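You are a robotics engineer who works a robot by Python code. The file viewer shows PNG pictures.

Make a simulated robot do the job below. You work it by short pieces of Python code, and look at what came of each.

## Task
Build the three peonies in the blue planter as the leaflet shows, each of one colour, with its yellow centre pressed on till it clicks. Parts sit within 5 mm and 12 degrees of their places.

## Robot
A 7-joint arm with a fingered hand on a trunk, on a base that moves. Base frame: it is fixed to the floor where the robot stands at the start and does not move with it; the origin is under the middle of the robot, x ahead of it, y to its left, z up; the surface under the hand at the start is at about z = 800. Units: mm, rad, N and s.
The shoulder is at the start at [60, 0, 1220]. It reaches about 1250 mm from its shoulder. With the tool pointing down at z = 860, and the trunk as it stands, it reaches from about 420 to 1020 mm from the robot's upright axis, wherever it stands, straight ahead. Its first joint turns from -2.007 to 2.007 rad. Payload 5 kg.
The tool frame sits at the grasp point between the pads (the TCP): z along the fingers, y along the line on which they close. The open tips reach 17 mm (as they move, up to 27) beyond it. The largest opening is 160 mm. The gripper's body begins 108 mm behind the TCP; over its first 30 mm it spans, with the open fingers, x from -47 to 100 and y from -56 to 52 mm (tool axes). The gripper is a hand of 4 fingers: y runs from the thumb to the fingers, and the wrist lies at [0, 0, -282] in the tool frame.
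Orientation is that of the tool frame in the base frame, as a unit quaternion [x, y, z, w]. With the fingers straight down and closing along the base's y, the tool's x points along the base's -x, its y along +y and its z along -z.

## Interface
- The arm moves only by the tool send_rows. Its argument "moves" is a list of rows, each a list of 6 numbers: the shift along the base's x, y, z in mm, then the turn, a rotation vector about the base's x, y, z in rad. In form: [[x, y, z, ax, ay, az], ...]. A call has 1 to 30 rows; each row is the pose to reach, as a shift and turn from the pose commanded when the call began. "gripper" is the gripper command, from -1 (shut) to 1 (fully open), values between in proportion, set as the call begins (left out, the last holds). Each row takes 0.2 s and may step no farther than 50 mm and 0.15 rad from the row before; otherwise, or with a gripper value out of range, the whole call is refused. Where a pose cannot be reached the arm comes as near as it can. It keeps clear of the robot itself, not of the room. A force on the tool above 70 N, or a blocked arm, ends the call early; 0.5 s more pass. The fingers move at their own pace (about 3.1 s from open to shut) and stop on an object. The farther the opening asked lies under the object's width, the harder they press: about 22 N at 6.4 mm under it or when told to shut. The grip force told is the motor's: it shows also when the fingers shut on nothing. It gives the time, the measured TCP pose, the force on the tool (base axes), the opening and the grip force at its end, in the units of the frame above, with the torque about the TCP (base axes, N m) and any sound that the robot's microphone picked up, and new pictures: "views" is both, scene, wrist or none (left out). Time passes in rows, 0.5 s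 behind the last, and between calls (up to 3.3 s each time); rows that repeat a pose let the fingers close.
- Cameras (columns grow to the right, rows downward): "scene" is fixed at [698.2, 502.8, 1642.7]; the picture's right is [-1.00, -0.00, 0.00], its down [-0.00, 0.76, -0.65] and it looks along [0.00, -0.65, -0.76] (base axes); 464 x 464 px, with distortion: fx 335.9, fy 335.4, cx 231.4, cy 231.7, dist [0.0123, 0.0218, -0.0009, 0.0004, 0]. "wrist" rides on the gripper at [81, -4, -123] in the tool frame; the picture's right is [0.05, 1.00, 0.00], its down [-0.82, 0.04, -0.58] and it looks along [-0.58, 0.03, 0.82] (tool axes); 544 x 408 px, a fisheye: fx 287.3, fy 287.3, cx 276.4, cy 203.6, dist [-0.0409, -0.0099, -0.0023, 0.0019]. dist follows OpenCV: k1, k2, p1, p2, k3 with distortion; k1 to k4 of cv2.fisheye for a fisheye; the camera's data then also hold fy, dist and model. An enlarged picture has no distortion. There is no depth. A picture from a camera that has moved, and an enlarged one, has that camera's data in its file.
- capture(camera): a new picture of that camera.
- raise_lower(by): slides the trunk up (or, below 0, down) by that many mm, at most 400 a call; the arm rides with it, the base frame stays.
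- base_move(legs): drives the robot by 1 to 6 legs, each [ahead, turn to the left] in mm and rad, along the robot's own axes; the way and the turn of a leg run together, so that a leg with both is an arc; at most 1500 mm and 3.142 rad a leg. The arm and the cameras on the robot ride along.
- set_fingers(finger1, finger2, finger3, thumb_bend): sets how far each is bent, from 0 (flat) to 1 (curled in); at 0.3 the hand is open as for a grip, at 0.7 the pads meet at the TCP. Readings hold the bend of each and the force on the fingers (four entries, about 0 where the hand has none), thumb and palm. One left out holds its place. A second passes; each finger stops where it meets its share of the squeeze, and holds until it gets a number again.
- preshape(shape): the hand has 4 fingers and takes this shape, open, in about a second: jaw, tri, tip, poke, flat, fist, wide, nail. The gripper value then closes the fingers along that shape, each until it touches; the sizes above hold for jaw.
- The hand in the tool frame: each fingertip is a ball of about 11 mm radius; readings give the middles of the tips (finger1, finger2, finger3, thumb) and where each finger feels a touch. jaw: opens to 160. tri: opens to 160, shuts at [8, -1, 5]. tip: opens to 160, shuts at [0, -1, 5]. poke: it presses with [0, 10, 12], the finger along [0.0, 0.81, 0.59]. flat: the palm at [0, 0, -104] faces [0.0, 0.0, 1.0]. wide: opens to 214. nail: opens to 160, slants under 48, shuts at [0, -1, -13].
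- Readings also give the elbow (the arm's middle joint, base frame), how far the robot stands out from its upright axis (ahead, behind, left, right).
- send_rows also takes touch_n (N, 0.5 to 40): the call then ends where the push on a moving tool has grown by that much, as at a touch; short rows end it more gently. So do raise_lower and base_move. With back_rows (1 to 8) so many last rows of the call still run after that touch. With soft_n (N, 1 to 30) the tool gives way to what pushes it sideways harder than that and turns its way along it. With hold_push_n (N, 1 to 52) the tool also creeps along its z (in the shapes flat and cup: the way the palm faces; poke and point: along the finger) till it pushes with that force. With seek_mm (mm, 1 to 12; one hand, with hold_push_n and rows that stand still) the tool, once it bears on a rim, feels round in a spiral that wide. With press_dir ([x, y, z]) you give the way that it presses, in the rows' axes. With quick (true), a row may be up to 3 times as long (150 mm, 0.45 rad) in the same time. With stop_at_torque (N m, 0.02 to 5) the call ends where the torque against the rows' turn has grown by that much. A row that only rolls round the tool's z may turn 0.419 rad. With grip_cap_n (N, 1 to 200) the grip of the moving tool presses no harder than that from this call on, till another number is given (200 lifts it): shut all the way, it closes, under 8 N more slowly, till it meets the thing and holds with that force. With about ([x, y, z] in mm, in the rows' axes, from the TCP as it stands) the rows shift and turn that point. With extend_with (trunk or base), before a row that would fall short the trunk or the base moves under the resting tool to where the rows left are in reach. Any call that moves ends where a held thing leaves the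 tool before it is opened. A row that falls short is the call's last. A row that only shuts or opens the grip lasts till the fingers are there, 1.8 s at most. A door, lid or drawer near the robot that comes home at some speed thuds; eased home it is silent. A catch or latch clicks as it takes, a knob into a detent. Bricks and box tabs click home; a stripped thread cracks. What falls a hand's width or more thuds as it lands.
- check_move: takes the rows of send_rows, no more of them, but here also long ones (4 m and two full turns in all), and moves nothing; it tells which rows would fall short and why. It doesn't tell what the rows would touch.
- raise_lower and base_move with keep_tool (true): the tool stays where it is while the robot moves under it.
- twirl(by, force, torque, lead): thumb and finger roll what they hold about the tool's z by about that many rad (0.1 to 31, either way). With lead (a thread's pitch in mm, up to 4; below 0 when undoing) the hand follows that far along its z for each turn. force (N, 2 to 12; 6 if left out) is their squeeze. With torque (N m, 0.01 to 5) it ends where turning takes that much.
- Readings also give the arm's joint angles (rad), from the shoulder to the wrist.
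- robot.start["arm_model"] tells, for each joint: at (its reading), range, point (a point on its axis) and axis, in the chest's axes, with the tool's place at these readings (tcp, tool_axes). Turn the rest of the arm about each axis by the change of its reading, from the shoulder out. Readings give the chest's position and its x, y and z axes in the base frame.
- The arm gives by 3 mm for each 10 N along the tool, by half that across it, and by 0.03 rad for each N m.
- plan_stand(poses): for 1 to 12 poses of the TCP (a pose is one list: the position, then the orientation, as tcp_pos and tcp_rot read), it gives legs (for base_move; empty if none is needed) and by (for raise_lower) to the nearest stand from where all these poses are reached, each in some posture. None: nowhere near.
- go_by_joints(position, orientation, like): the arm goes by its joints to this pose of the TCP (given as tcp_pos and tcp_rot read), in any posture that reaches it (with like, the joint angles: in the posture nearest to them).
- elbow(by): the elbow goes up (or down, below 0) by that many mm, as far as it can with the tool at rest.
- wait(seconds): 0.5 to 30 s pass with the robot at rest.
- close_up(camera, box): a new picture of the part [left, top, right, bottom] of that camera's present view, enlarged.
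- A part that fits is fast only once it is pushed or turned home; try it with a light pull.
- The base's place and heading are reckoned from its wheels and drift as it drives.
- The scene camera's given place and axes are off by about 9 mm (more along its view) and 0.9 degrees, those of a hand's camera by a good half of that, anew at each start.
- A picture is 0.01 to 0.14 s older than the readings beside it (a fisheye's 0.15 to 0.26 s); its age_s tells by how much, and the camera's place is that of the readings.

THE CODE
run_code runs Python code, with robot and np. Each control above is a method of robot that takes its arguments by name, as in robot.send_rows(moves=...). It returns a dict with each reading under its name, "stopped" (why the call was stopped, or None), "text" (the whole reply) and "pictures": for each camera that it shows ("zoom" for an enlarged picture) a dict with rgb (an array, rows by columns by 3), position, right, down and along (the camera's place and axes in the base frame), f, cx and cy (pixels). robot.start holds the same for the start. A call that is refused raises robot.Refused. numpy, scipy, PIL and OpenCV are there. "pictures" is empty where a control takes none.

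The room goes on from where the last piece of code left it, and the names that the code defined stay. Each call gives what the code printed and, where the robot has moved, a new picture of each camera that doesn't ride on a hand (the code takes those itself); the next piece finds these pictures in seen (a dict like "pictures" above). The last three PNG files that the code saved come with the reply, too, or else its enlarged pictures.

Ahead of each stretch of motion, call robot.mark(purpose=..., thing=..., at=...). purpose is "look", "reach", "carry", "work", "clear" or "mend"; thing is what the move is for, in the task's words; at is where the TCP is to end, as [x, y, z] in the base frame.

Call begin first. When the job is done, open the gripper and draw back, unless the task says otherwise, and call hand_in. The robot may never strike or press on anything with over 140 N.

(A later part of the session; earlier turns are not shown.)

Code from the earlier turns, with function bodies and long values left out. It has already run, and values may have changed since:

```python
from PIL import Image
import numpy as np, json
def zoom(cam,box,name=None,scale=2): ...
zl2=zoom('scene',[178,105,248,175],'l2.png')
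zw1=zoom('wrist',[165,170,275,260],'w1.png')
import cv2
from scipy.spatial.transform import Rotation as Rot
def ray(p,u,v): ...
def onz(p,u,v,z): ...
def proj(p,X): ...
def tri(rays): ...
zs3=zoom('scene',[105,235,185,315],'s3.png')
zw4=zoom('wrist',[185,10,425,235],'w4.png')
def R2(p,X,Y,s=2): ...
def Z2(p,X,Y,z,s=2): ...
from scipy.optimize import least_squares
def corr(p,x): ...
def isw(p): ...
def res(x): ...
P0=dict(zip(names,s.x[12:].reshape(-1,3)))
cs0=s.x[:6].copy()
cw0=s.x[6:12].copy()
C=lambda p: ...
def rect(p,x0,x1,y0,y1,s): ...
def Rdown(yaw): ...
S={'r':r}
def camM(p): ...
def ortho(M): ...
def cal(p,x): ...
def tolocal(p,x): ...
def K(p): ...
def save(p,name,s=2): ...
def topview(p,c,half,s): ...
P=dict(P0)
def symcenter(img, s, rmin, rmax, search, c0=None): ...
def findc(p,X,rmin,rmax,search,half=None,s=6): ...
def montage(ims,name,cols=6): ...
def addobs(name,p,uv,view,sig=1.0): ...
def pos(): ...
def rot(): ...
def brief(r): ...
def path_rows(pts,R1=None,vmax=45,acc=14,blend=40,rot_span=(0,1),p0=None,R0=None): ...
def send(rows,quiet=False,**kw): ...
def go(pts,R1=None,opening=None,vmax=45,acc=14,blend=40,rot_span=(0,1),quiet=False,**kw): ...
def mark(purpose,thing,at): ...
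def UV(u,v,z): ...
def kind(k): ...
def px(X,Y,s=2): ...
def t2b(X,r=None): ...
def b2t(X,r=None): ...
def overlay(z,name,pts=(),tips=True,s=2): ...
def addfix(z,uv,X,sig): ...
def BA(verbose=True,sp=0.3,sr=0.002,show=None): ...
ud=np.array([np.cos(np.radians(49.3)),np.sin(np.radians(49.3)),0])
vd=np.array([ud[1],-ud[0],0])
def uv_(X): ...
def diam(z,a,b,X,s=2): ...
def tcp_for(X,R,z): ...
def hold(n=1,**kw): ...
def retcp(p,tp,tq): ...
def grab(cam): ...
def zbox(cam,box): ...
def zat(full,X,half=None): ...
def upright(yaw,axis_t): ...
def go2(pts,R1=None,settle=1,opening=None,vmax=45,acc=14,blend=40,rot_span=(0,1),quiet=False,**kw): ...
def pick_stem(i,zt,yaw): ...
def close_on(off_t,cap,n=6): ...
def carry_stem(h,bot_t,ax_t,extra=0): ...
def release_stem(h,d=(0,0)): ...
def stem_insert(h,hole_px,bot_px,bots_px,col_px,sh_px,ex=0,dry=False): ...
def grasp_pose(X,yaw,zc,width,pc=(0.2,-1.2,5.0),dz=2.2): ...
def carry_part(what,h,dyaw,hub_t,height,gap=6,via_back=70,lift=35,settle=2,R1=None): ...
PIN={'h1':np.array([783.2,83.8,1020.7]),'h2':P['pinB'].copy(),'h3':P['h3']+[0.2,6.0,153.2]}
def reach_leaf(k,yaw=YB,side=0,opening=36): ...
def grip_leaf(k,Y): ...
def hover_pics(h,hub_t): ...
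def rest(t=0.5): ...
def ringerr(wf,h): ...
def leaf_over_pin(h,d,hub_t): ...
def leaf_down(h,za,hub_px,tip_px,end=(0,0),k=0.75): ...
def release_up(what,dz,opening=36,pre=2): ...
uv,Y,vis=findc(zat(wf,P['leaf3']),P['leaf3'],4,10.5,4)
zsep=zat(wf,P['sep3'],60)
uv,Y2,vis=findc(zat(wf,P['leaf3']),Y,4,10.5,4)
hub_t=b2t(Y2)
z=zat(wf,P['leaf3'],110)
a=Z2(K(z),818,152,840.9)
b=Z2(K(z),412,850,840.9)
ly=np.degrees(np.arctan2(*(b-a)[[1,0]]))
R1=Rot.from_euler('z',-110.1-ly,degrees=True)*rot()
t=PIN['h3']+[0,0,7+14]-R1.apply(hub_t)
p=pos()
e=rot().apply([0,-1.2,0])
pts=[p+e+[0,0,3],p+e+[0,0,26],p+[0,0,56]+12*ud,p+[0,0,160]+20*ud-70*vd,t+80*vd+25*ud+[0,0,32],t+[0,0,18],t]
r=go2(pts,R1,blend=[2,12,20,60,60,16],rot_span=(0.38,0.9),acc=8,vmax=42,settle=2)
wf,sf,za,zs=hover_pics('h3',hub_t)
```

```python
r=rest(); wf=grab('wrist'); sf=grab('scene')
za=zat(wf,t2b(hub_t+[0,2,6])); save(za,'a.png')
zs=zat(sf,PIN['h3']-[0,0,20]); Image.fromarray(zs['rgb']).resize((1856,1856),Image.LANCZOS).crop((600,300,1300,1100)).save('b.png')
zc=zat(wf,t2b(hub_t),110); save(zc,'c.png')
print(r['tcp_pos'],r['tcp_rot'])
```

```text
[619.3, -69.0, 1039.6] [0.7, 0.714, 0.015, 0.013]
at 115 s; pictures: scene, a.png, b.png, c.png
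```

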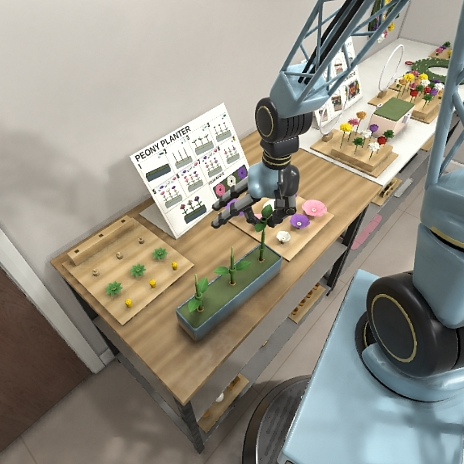

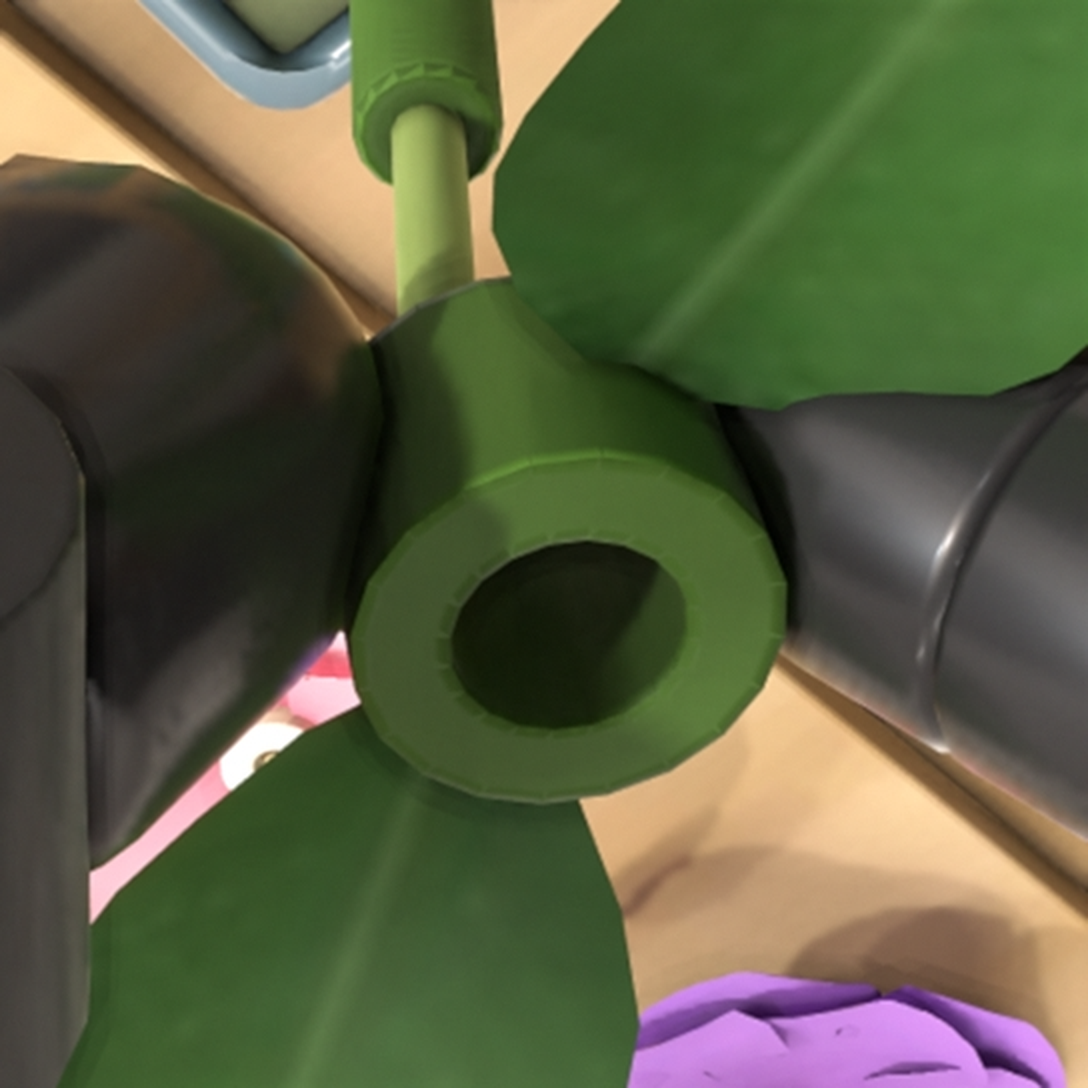

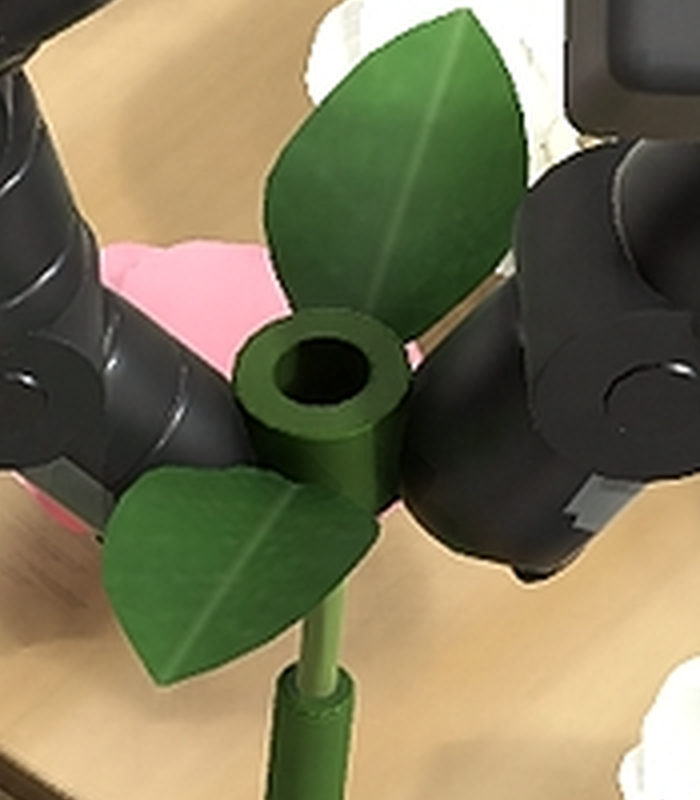

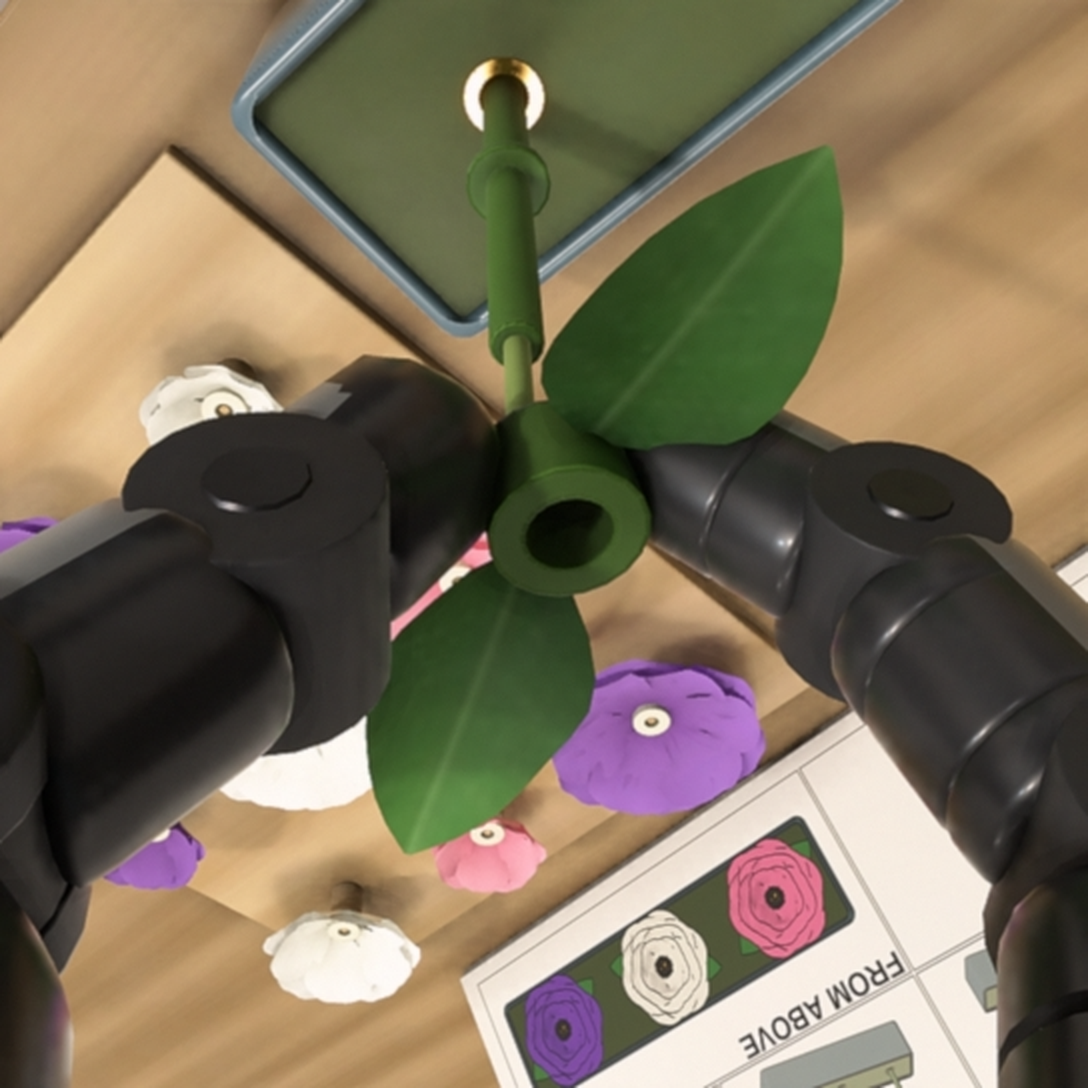

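```python
def circ_res(k,pts,C,n,r):
    out=[]
    for a in pts:
        o,d=R2(k,*a); X=o+d*((C-o)@n)/(d@n); out.append(np.linalg.norm(X-C)-r)
    return out
outer=[(605,450),(665,457),(731,494),(779,564),(787,610),(770,680),(723,735),(673,772),(548,803),(475,793),(420,768),(376,727),(353,645),(369,581),(400,540),(461,493),(529,461)]
inner=[(590,541),(625,546),(658,563),(684,602),(685,630),(648,699),(610,720),(555,730),(490,712),(460,680),(452,640),(480,580),(530,548)]
bot=[(372,342),(415,305),(474,283),(510,278)]
ka,kc,ks=K(za),K(zc),K(zs)
def rs(x,y): return ray(ks,*px(x+600,y+300,4))
def pd(X,od): return np.cross(X-od[0],od[1])
def f(x):
    C=x[:3]; R=Rot.from_rotvec([x[3],x[4],0])*Rot.from_euler('z',x[5]); n=R.apply([0,0,1]); ds=np.array([x[8],x[9],0])
    t1=C+R.apply([52.3,0,5.9]); t2=C+R.apply([-52.3,0,5.9])
    r=list(np.array(circ_res(ka,outer,C,n,x[6])+circ_res(ka,inner,C,n,x[7])+circ_res(ka,bot,C-13.7*n,n,x[6]))/0.12)
    r+=list(pd(t1,R2(kc,828,146))/.3)+list(pd(t2,R2(kc,410,854))/.3)
    r+=list(pd(t1+ds,rs(162,686))/.3)+list(pd(t2+ds,rs(465,9))/.3)+list(pd(C+ds,rs(323,371))/.2)
    return np.array(r+[(x[6]-9.35)/.1,x[8]/.7,x[9]/.7])
s=least_squares(f,np.r_[t2b(hub_t),0,0,np.radians(70),9.3,5,0,0]); x=s.x
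print(s.cost,x[:3],b2t(x[:3]),np.degrees(x[3:6]),x[6:])
print('wrist: ring',Z2(kc,504,99,867.4)-P['h3'],'col',Z2(kc,508,184,917.7)-P['h3'],'sh',Z2(ka,427,123,983.0)-P['h3'])
print('scene sh',onz(ks,*px(315+600,690+300,4),983.0)-P['h3'])
```

```text
21.0873074748516 [ 625.36  -71.29 1042.08] [-2.4   6.11 -2.25] [ 0.81  5.7  69.86] [ 9.49  5.16 -0.93 -0.15]
wrist: ring [ 0.7  -1.18  0.01] col [ 0.57 -1.58 50.31] sh [  0.53  -1.26 115.61]
scene sh [ -0.08  -0.95 115.61]
at 115 s; pictures: none, as the robot has not moved
```

```python
hub_t=b2t(x[:3]); PIN['h3']=P['h3']+[0,-0.6,153.2]
rv=-np.array([x[3],x[4],0]); d=(P['h3']+[0.53,-1.26,0]-x[:3])[:2]
dz=x[2]-1002.5
rows=[[d[0]*f_,d[1]*f_,-1.5*f_,*(rv*f_)] for f_ in (.2,.55,.87,1)]+[[d[0],d[1],-1.5-(dz-1.5)*f_,*rv] for f_ in (.06,.2,.4,.62,.82,.95,1,1,1)]
r=send(rows,about=[float(a) for a in x[:3]-pos()])
wf=grab('wrist'); za=zat(wf,t2b(hub_t)); overlay(za,'a.png',[PIN['h3'],t2b(hub_t)],tips=False)
```

```text
clock:118.0 | tcp_pos:[616.6, -77.8, 1000.6] | tcp_rot:[0.699, 0.712, 0.044, 0.054] | contact_force:[-0.2, 0.1, 0.2] | wrist_torque:[0.0, 0.04, -0.02] | gripper_width:128.3 | gripper_force:4.8 | finger forces:[0.1, 5.0, 0.0, 0.0, 4.9, 0.0] | fingertips:[[29.6, 123.5, -15.0], [-0.1, 21.9, 7.2], [-30.5, 124.6, -15.4], [0.1, -14.0, 4.2]]
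   >> None ['mean force: [0.08, 0.33, 0.05]', 'touch: [-, [0.2, 13.4, 6.0], -, [0.1, -3.6, 5.8]]', "joints allow a turn about the tool's z of: [5.236, -2.967]"]
at 118 s; pictures: scene, a.png
```

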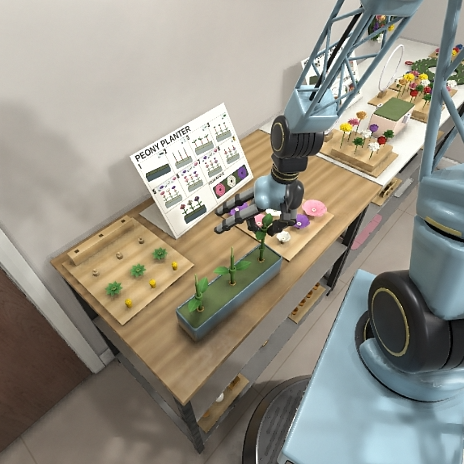

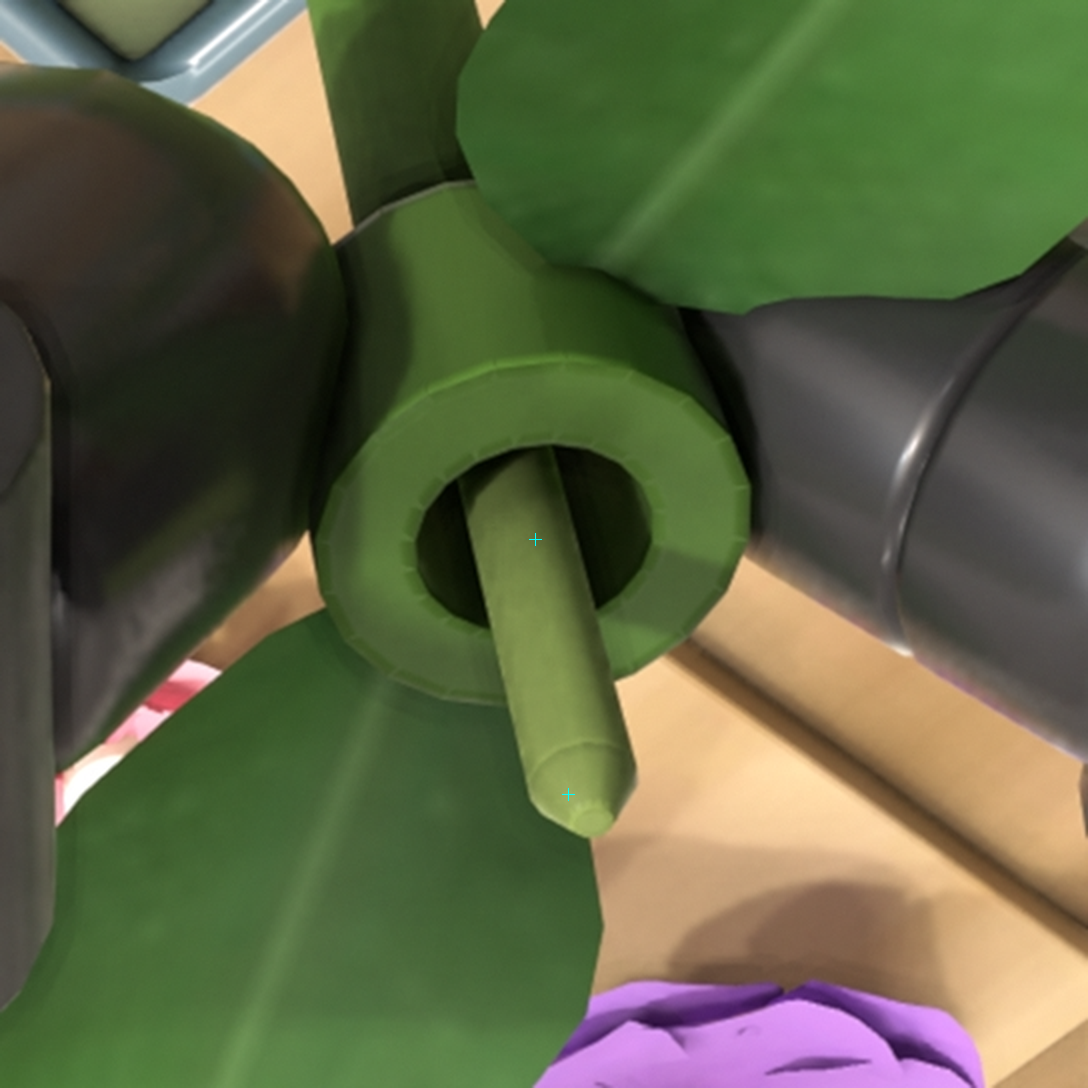

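```python
za=leaf_down('h3',za,(533,537),(593,820),k=0.6)
sf=grab('scene'); zs=zat(sf,P['h3']+[0,0,60]); overlay(zs,'b.png',[P['h3']+[0,0,zz] for zz in(0,64.2,115.6)],tips=False)
```

```text
[-0.32 -0.44 16.89] [-2.31  6.03 -2.26]
clock:122.4 | tcp_pos:[614.8, -77.6, 929.4] | tcp_rot:[0.699, 0.712, 0.044, 0.054] | contact_force:[0.5, 0.2, 0.3] | wrist_torque:[-0.01, -0.01, -0.01] | gripper_width:127.5 | gripper_force:5.2 | finger forces:[0.0, 5.1, 0.0, 0.1, 5.1, 0.0] | fingertips:[[29.6, 123.5, -15.0], [-0.1, 21.9, 7.2], [-30.5, 124.6, -15.4], [0.1, -14.0, 4.2]]
   >> stopped in row 18: the force on the tool changed by as much as was asked; the commanded pose now lies on the row's line, as far along as the tool got ['touch: [-, [0.2, 14.4, 5.9], -, [-0.7, -3.5, 6.0]]', "joints allow a turn about the tool's z of: [5.411, -3.142]", "stopped in row 18: the force on the tool changed by as much as was asked; the commanded pose now lies on the row's line, as far along as the tool got"]
at 122 s; pictures: scene, a.png, b.png
```

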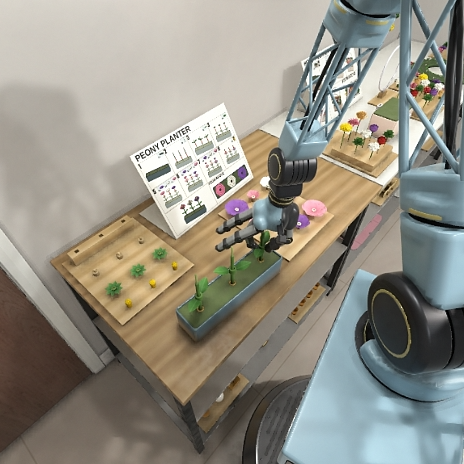

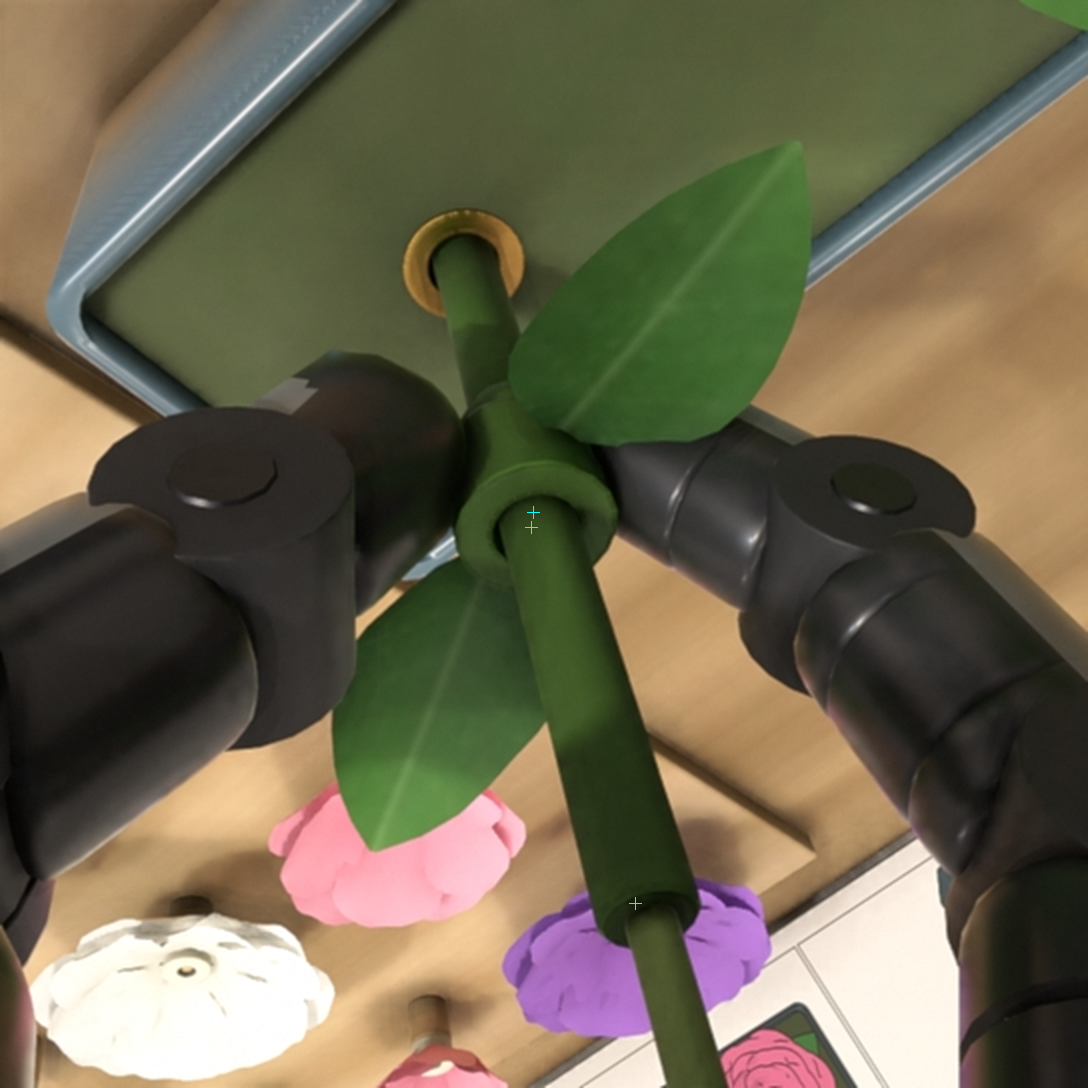

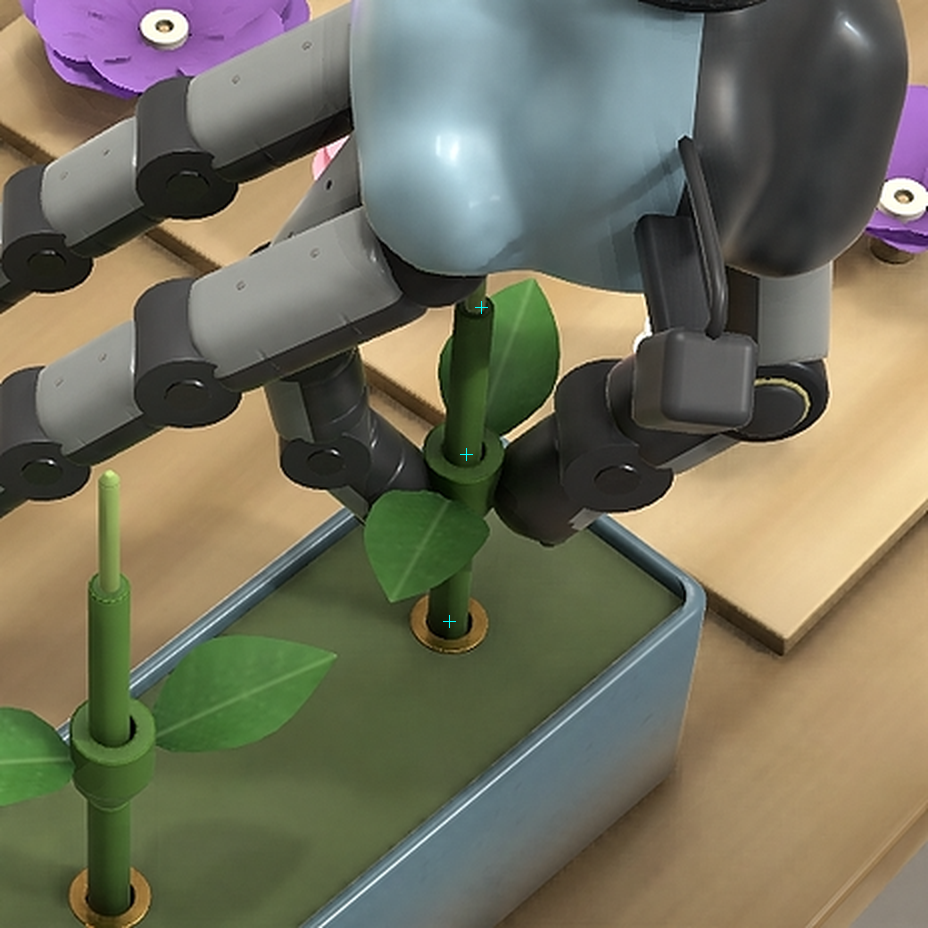

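```python
print(S['r']['shape'],S['r']['bend'])
mark('clear','last leaf pair',pos()+[0,0,122])
r=robot.set_fingers(finger2=0.57,thumb_bend=0.61); S['r']=r; brief(r)
r=go2(pos()+[0,0,122],None,vmax=28,acc=8,settle=0); print(r['shape'])
wf=grab('wrist'); save(wf,'w.png')
st=[P['h3']+[0,0,zz] for zz in (0,64.2,115.6,153.3)]
za=zat(wf,st[1],90); overlay(za,'b.png',st,tips=False)
for zz_ in (zw4,zw1): zz_['cam']='wrist'
ims=[]
for k in ['Lpink','Mpurple','Spurple','Lwhite','Mpink','Swhite']:
    Xo=P0[k]+[0,0,14]; xs=np.arange(-50,50,1/4.)
    G=Xo+xs[None,:,None]*(-ud)+xs[::-1,None,None]*vd
    uv=proj(corr(zw4,cw0),G.reshape(-1,3)).reshape(len(xs),len(xs),2).astype(np.float32)
    ims.append(cv2.remap(zw4['rgb'],uv[...,0],uv[...,1],cv2.INTER_CUBIC))
montage(ims,'m.png',3)
```

```text
fingers [0.02, 0.64, 0.02, 0.69]
clock:123.6 | tcp_pos:[614.8, -77.7, 929.5] | tcp_rot:[0.699, 0.712, 0.044, 0.054] | contact_force:[0.9, 1.5, 0.2] | wrist_torque:[-0.03, 0.03, -0.02] | gripper_width:140.6 | gripper_force:0.2 | finger forces:[0.0, 0.0, 0.0, 0.1, 0.1, 0.0] | fingertips:[[29.6, 123.5, -15.0], [0.0, 30.4, 7.2], [-30.5, 124.6, -15.4], [-0.3, -26.9, 4.1]]
   >> None ['mean force: [0.09, -0.16, -0.1]']
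clock:125.9 | tcp_pos:[615.1, -76.4, 1050.9] | tcp_rot:[0.699, 0.711, 0.044, 0.054] | contact_force:[0.1, 0.0, 0.1] | wrist_torque:[-0.03, -0.01, 0.02] | gripper_width:143.7 | gripper_force:0.1 | finger forces:[0.1, 0.0, 0.0, 0.0, 0.0, 0.0] | fingertips:[[29.6, 123.5, -15.0], [0.2, 38.1, 6.2], [-30.5, 124.6, -15.4], [-0.3, -30.1, 4.6]]
   >> None ["joints allow a turn about the tool's z of: [5.236, -2.967]"]
fingers
at 126 s; pictures: scene, w.png, b.png, m.png
```

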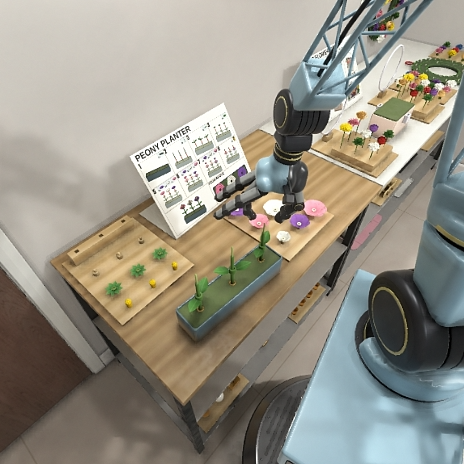

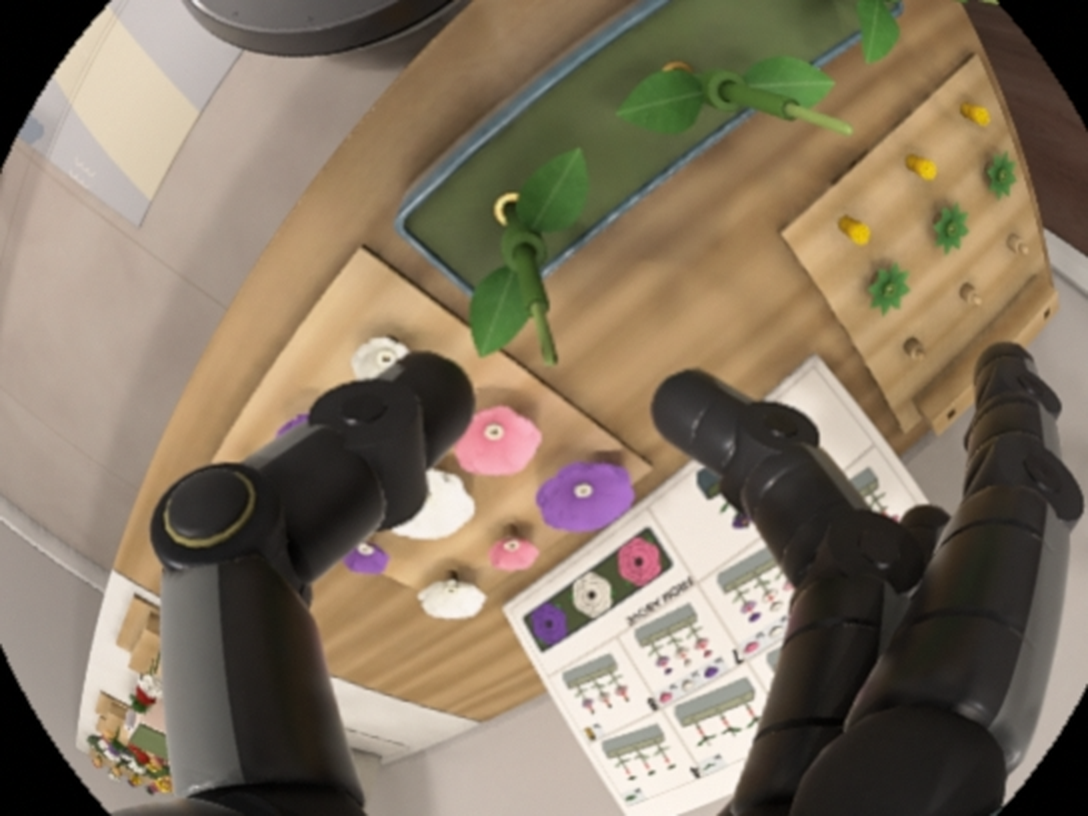

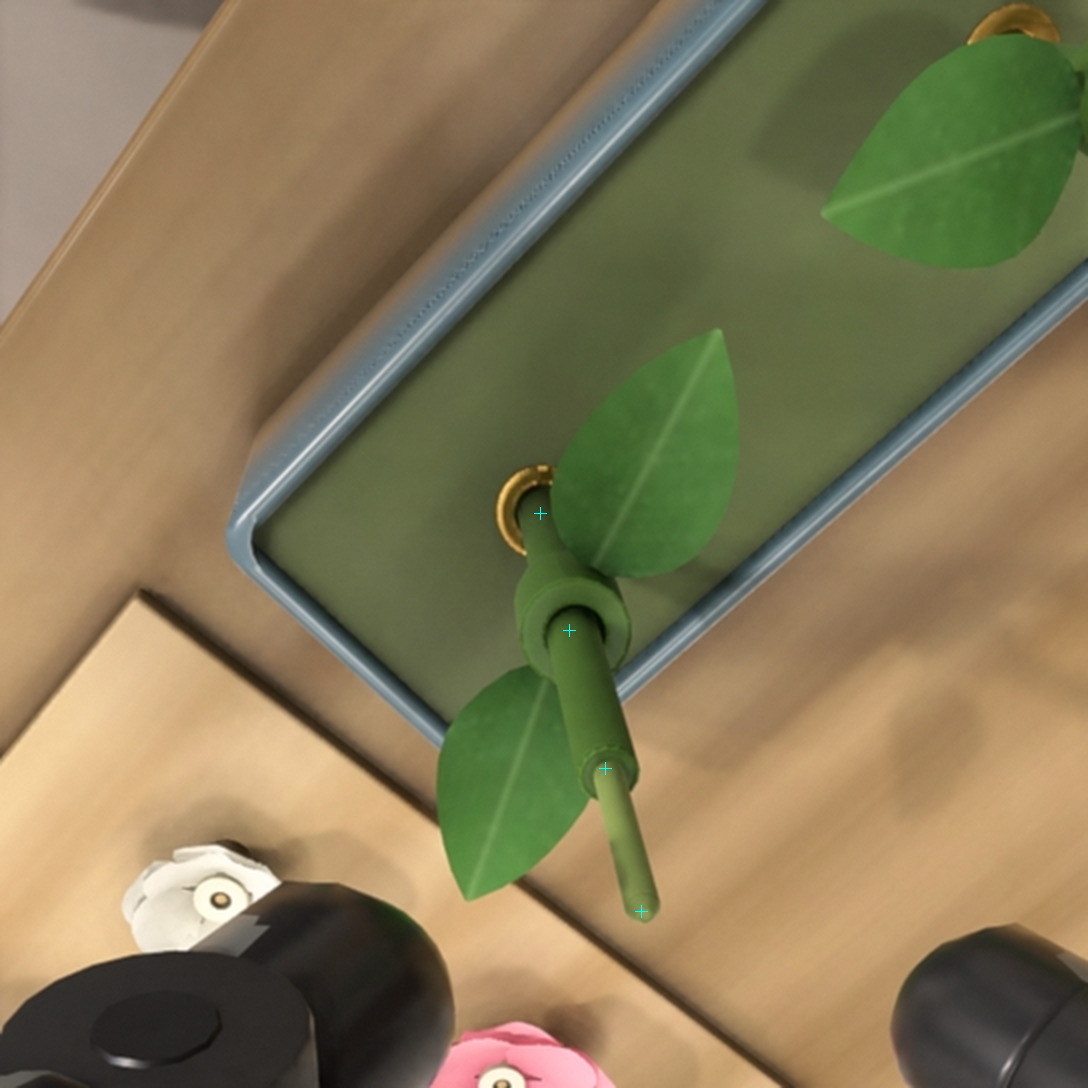

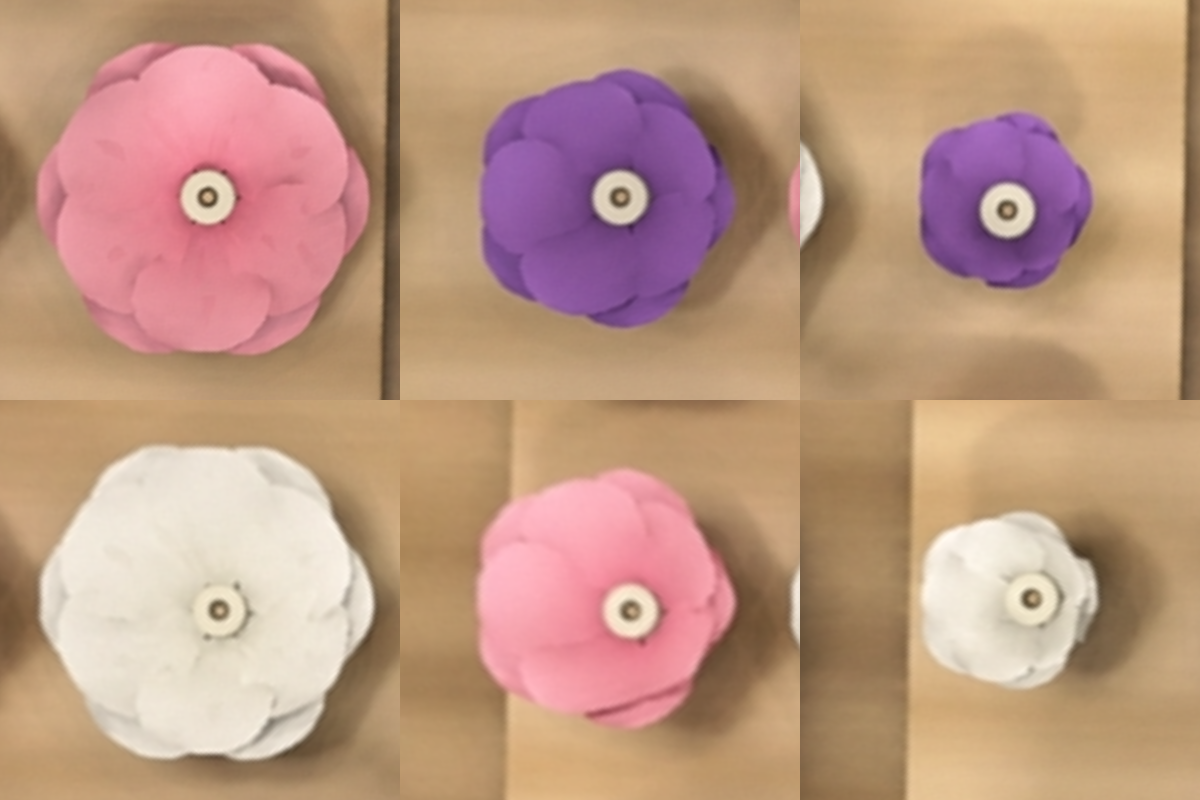

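```python
a=Z2(K(za),719,330,937.5); b=Z2(K(za),470,900,937.5); print('leaf3 yaw',np.degrees(np.arctan2(*(a-b)[[1,0]]))-44.9)
W_=[(136,270),(110,646),(280,863),(537,864),(779,652),(885,290)]
S_=[(643,136),(709,154),(731,206),(699,260),(627,287),(559,267),(540,215),(574,160)]
c0,e=tri([R2(K(zsep),487,470),R2(K(zs3),635,207)]); print(c0,e,P['sep3'])
for a in W_:
    Xw=Z2(K(zsep),*a,826); b=min(S_,key=lambda b:np.linalg.norm(Z2(K(zs3),*b,826)-Xw))
    X,e=tri([R2(K(zsep),*a),R2(K(zs3),*b)]); d=X-c0; print(np.linalg.norm(d[:2]).round(1),d[2].round(1),np.degrees(np.arctan2(d[1],d[0])).round(1),np.round(e,2))
zl=zat(wf,UV(150,900,960),70); save(zl,'a.png')
zz_=zat(wf,P['Mwhite'],46); save(zz_,'b.png')
Image.fromarray(rect(corr(zl2,cs0),310,413,165,265,9)).save('c.png')
```

```text
leaf3 yaw 24.639696358154744
[ 929.7  -126.45  829.43] [0.3388957669065431, 0.33889576690673107] [ 929.9  -127.54  828.13]
25.9 -1.6 -130.1 [0.39 0.39]
26.1 -1.7 -84.6 [0.45 0.45]
26.0 -1.2 -40.5 [0.59 0.59]
25.8 -1.3 4.4 [0.68 0.68]
26.0 -1.1 49.0 [0.23 0.23]
25.8 -1.3 94.1 [0.35 0.35]
at 126 s; pictures: a.png, b.png, c.png
```

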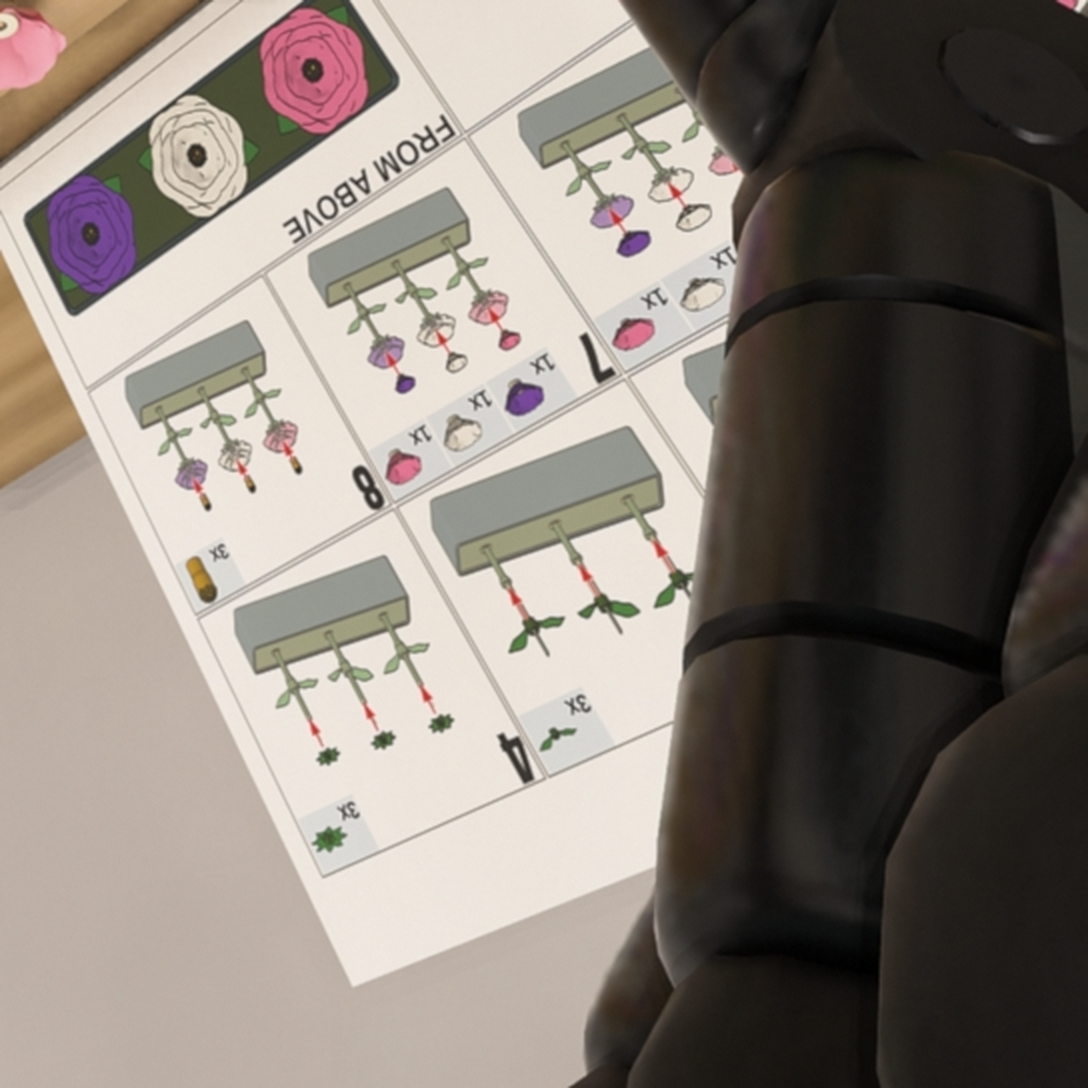

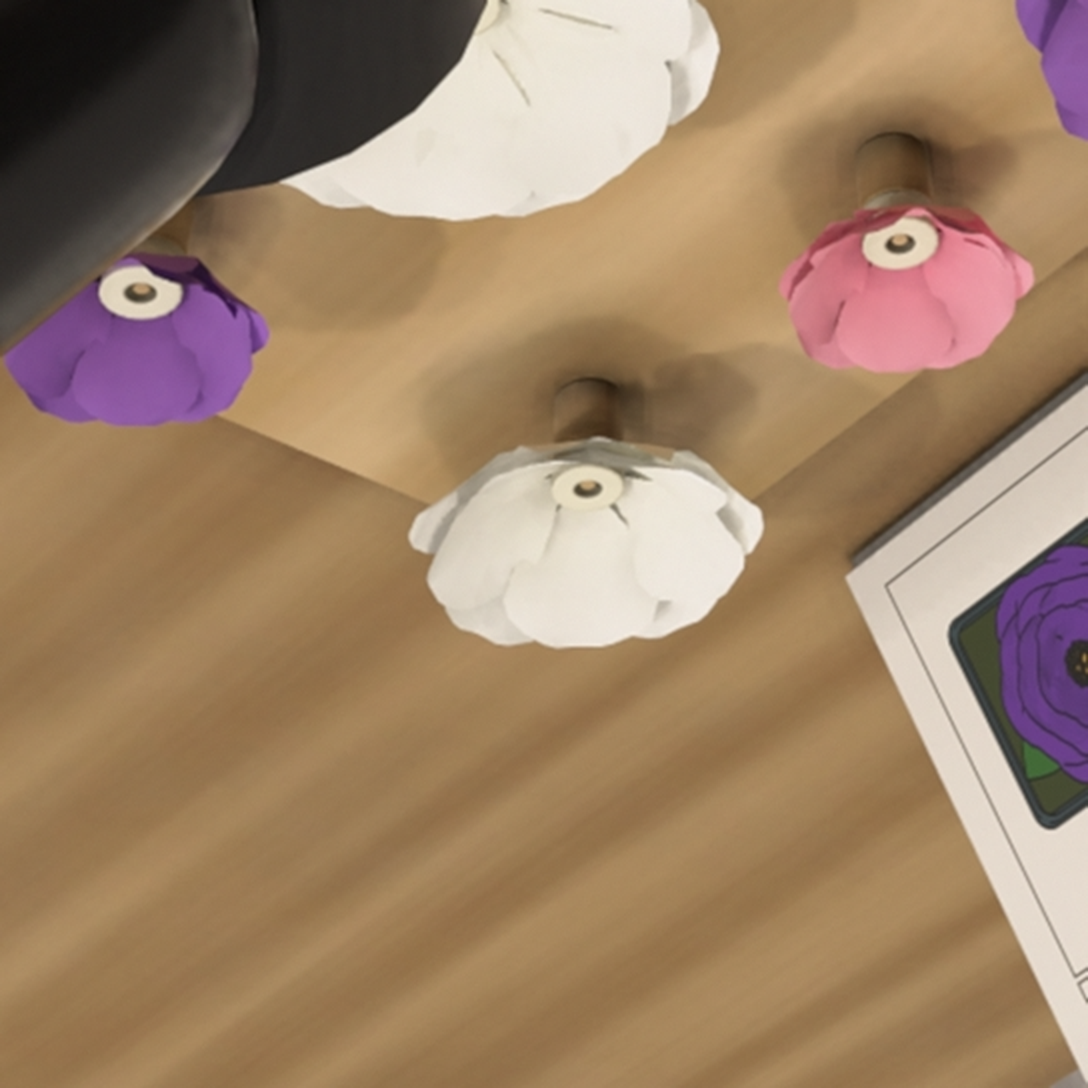

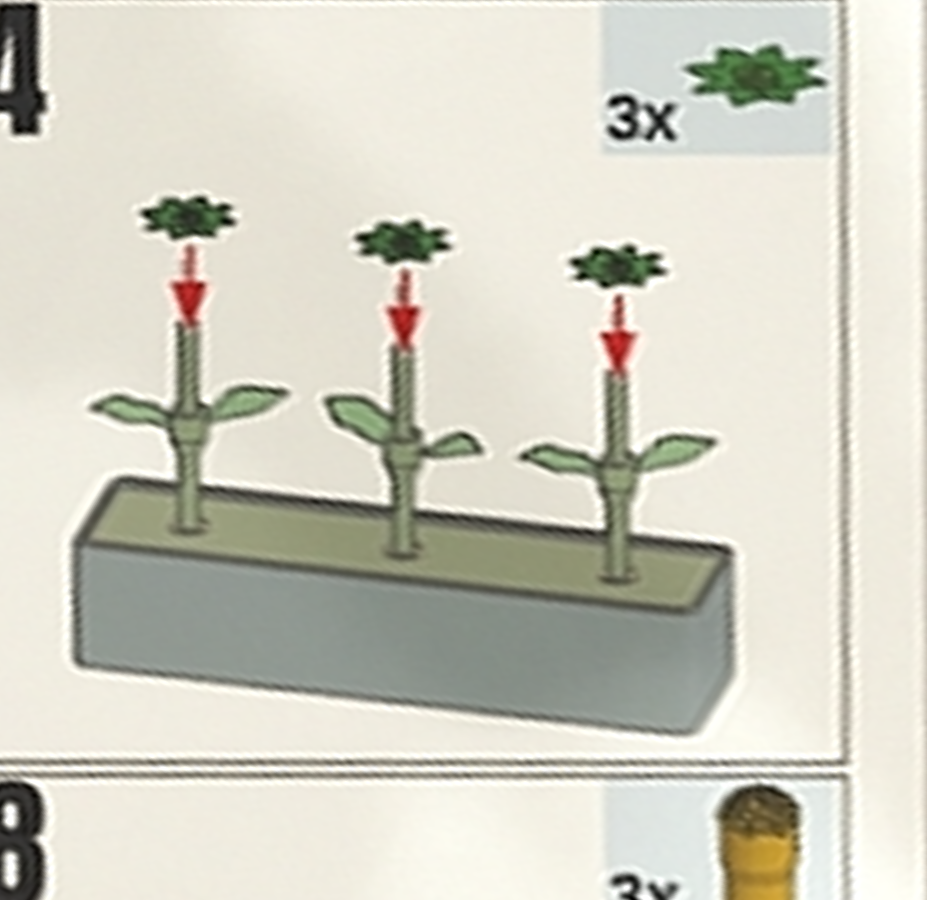

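```python
YSE=-63.2
g,Rg=grasp_pose(P['sep1'],YSE,826.3,45,pc=(0.0,-1.2,5.2),dz=2.5)
mark('reach','left sepal',g); p=pos()
r=go2([p+110*vd+60*ud+[0,0,8],g+[0,0,110]-10*vd-25*ud,g+[0,0,40]],Rg,blend=[60,60],rot_span=(0.0,0.7),settle=1,acc=11,opening=68)
print(r['shape'],r['bend'])
wf=grab('wrist'); z=zat(wf,P['sep1'],110); overlay(z,'a.png',[P['sep1']])
uv,Y,vis=findc(zat(wf,P['sep1']),P['sep1'],2,8.5,4); print(Y-P['sep1'],b2t(Y))
```

```text
clock:130.2 | tcp_pos:[1041.0, 1.0, 870.9] | tcp_rot:[0.523, 0.852, 0.017, 0.011] | contact_force:[-0.4, -0.2, -0.1] | wrist_torque:[-0.02, 0.01, 0.0] | gripper_width:66.9 | gripper_force:0.1 | finger forces:[0.0, 0.0, 0.0, 0.0, 0.0, 0.0] | fingertips:[[29.6, 123.5, -15.0], [-0.3, 44.1, 5.4], [-30.5, 124.6, -15.4], [0.4, -45.7, 3.7]]
   >> None ["joints allow a turn about the tool's z of: [4.712, -2.967]"]
tip [0.02, 0.53, 0.02, 0.53]
[ 0.08 -0.08  0.  ] [ 1.17 -2.08 42.71]
at 130 s; pictures: scene, a.png
```

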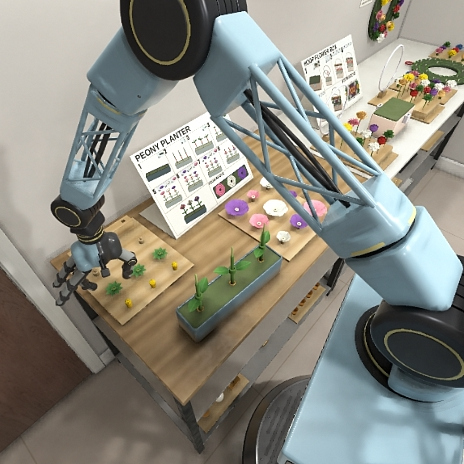

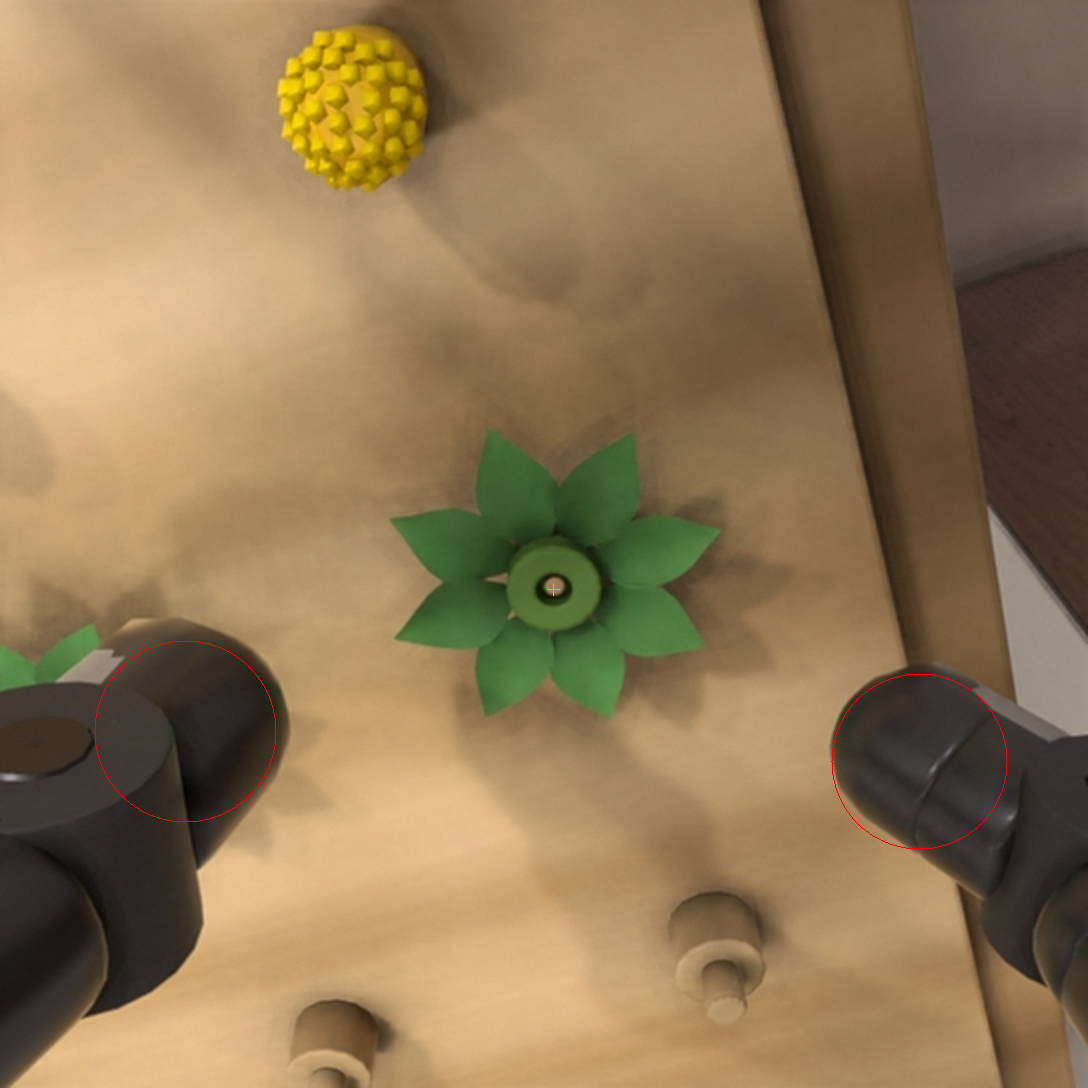

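```python
r=go2(g,Rg,vmax=14,acc=5,settle=2,opening=62)
wf=grab('wrist'); uv,Y,vis=findc(zat(wf,P['sep1']),P['sep1'],2,8.5,4); print(Y-P['sep1'],b2t(Y))
r=close_on((b2t(Y)-np.array([0,-0.8,0]))*0.8,3,n=7)
wf=grab('wrist'); z=zat(wf,P['sep1'],90); overlay(z,'a.png',[P['sep1']])
```

```text
clock:131.7 | tcp_pos:[1041.2, 2.5, 831.3] | tcp_rot:[0.523, 0.852, 0.017, 0.009] | contact_force:[-0.8, -0.1, -0.1] | wrist_torque:[0.0, 0.0, -0.02] | gripper_width:62.2 | gripper_force:0.1 | finger forces:[0.0, 0.0, 0.0, 0.0, 0.0, 0.1] | fingertips:[[29.5, 125.0, -15.2], [0.0, 41.5, 7.1], [-29.9, 124.4, -15.0], [0.5, -44.0, 3.0]]
   >> None ['mean force: [0.21, -0.07, -0.17]', "joints allow a turn about the tool's z of: [4.712, -2.967]"]
[0.67 0.16 0.  ] [-0.18 -0.7   3.14]
clock:134.1 | tcp_pos:[1041.3, 2.6, 831.5] | tcp_rot:[0.523, 0.852, 0.017, 0.009] | contact_force:[-0.5, -0.4, -0.6] | wrist_torque:[-0.03, 0.01, 0.0] | gripper_width:42.9 | gripper_force:3.1 | finger forces:[0.0, 2.7, 0.1, 0.0, 2.6, 0.0] | fingertips:[[29.9, 111.5, -4.2], [0.4, 30.7, 5.6], [-30.2, 113.9, -5.5], [0.3, -33.2, 3.9]]
   >> None ['mean force: [-0.04, -0.1, 0.03]', 'touch: [-, [0.9, 23.0, 5.2], -, [-0.1, -22.8, 2.8]]', "joints allow a turn about the tool's z of: [4.712, -2.967]"]
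at 134 s; pictures: scene, a.png
```

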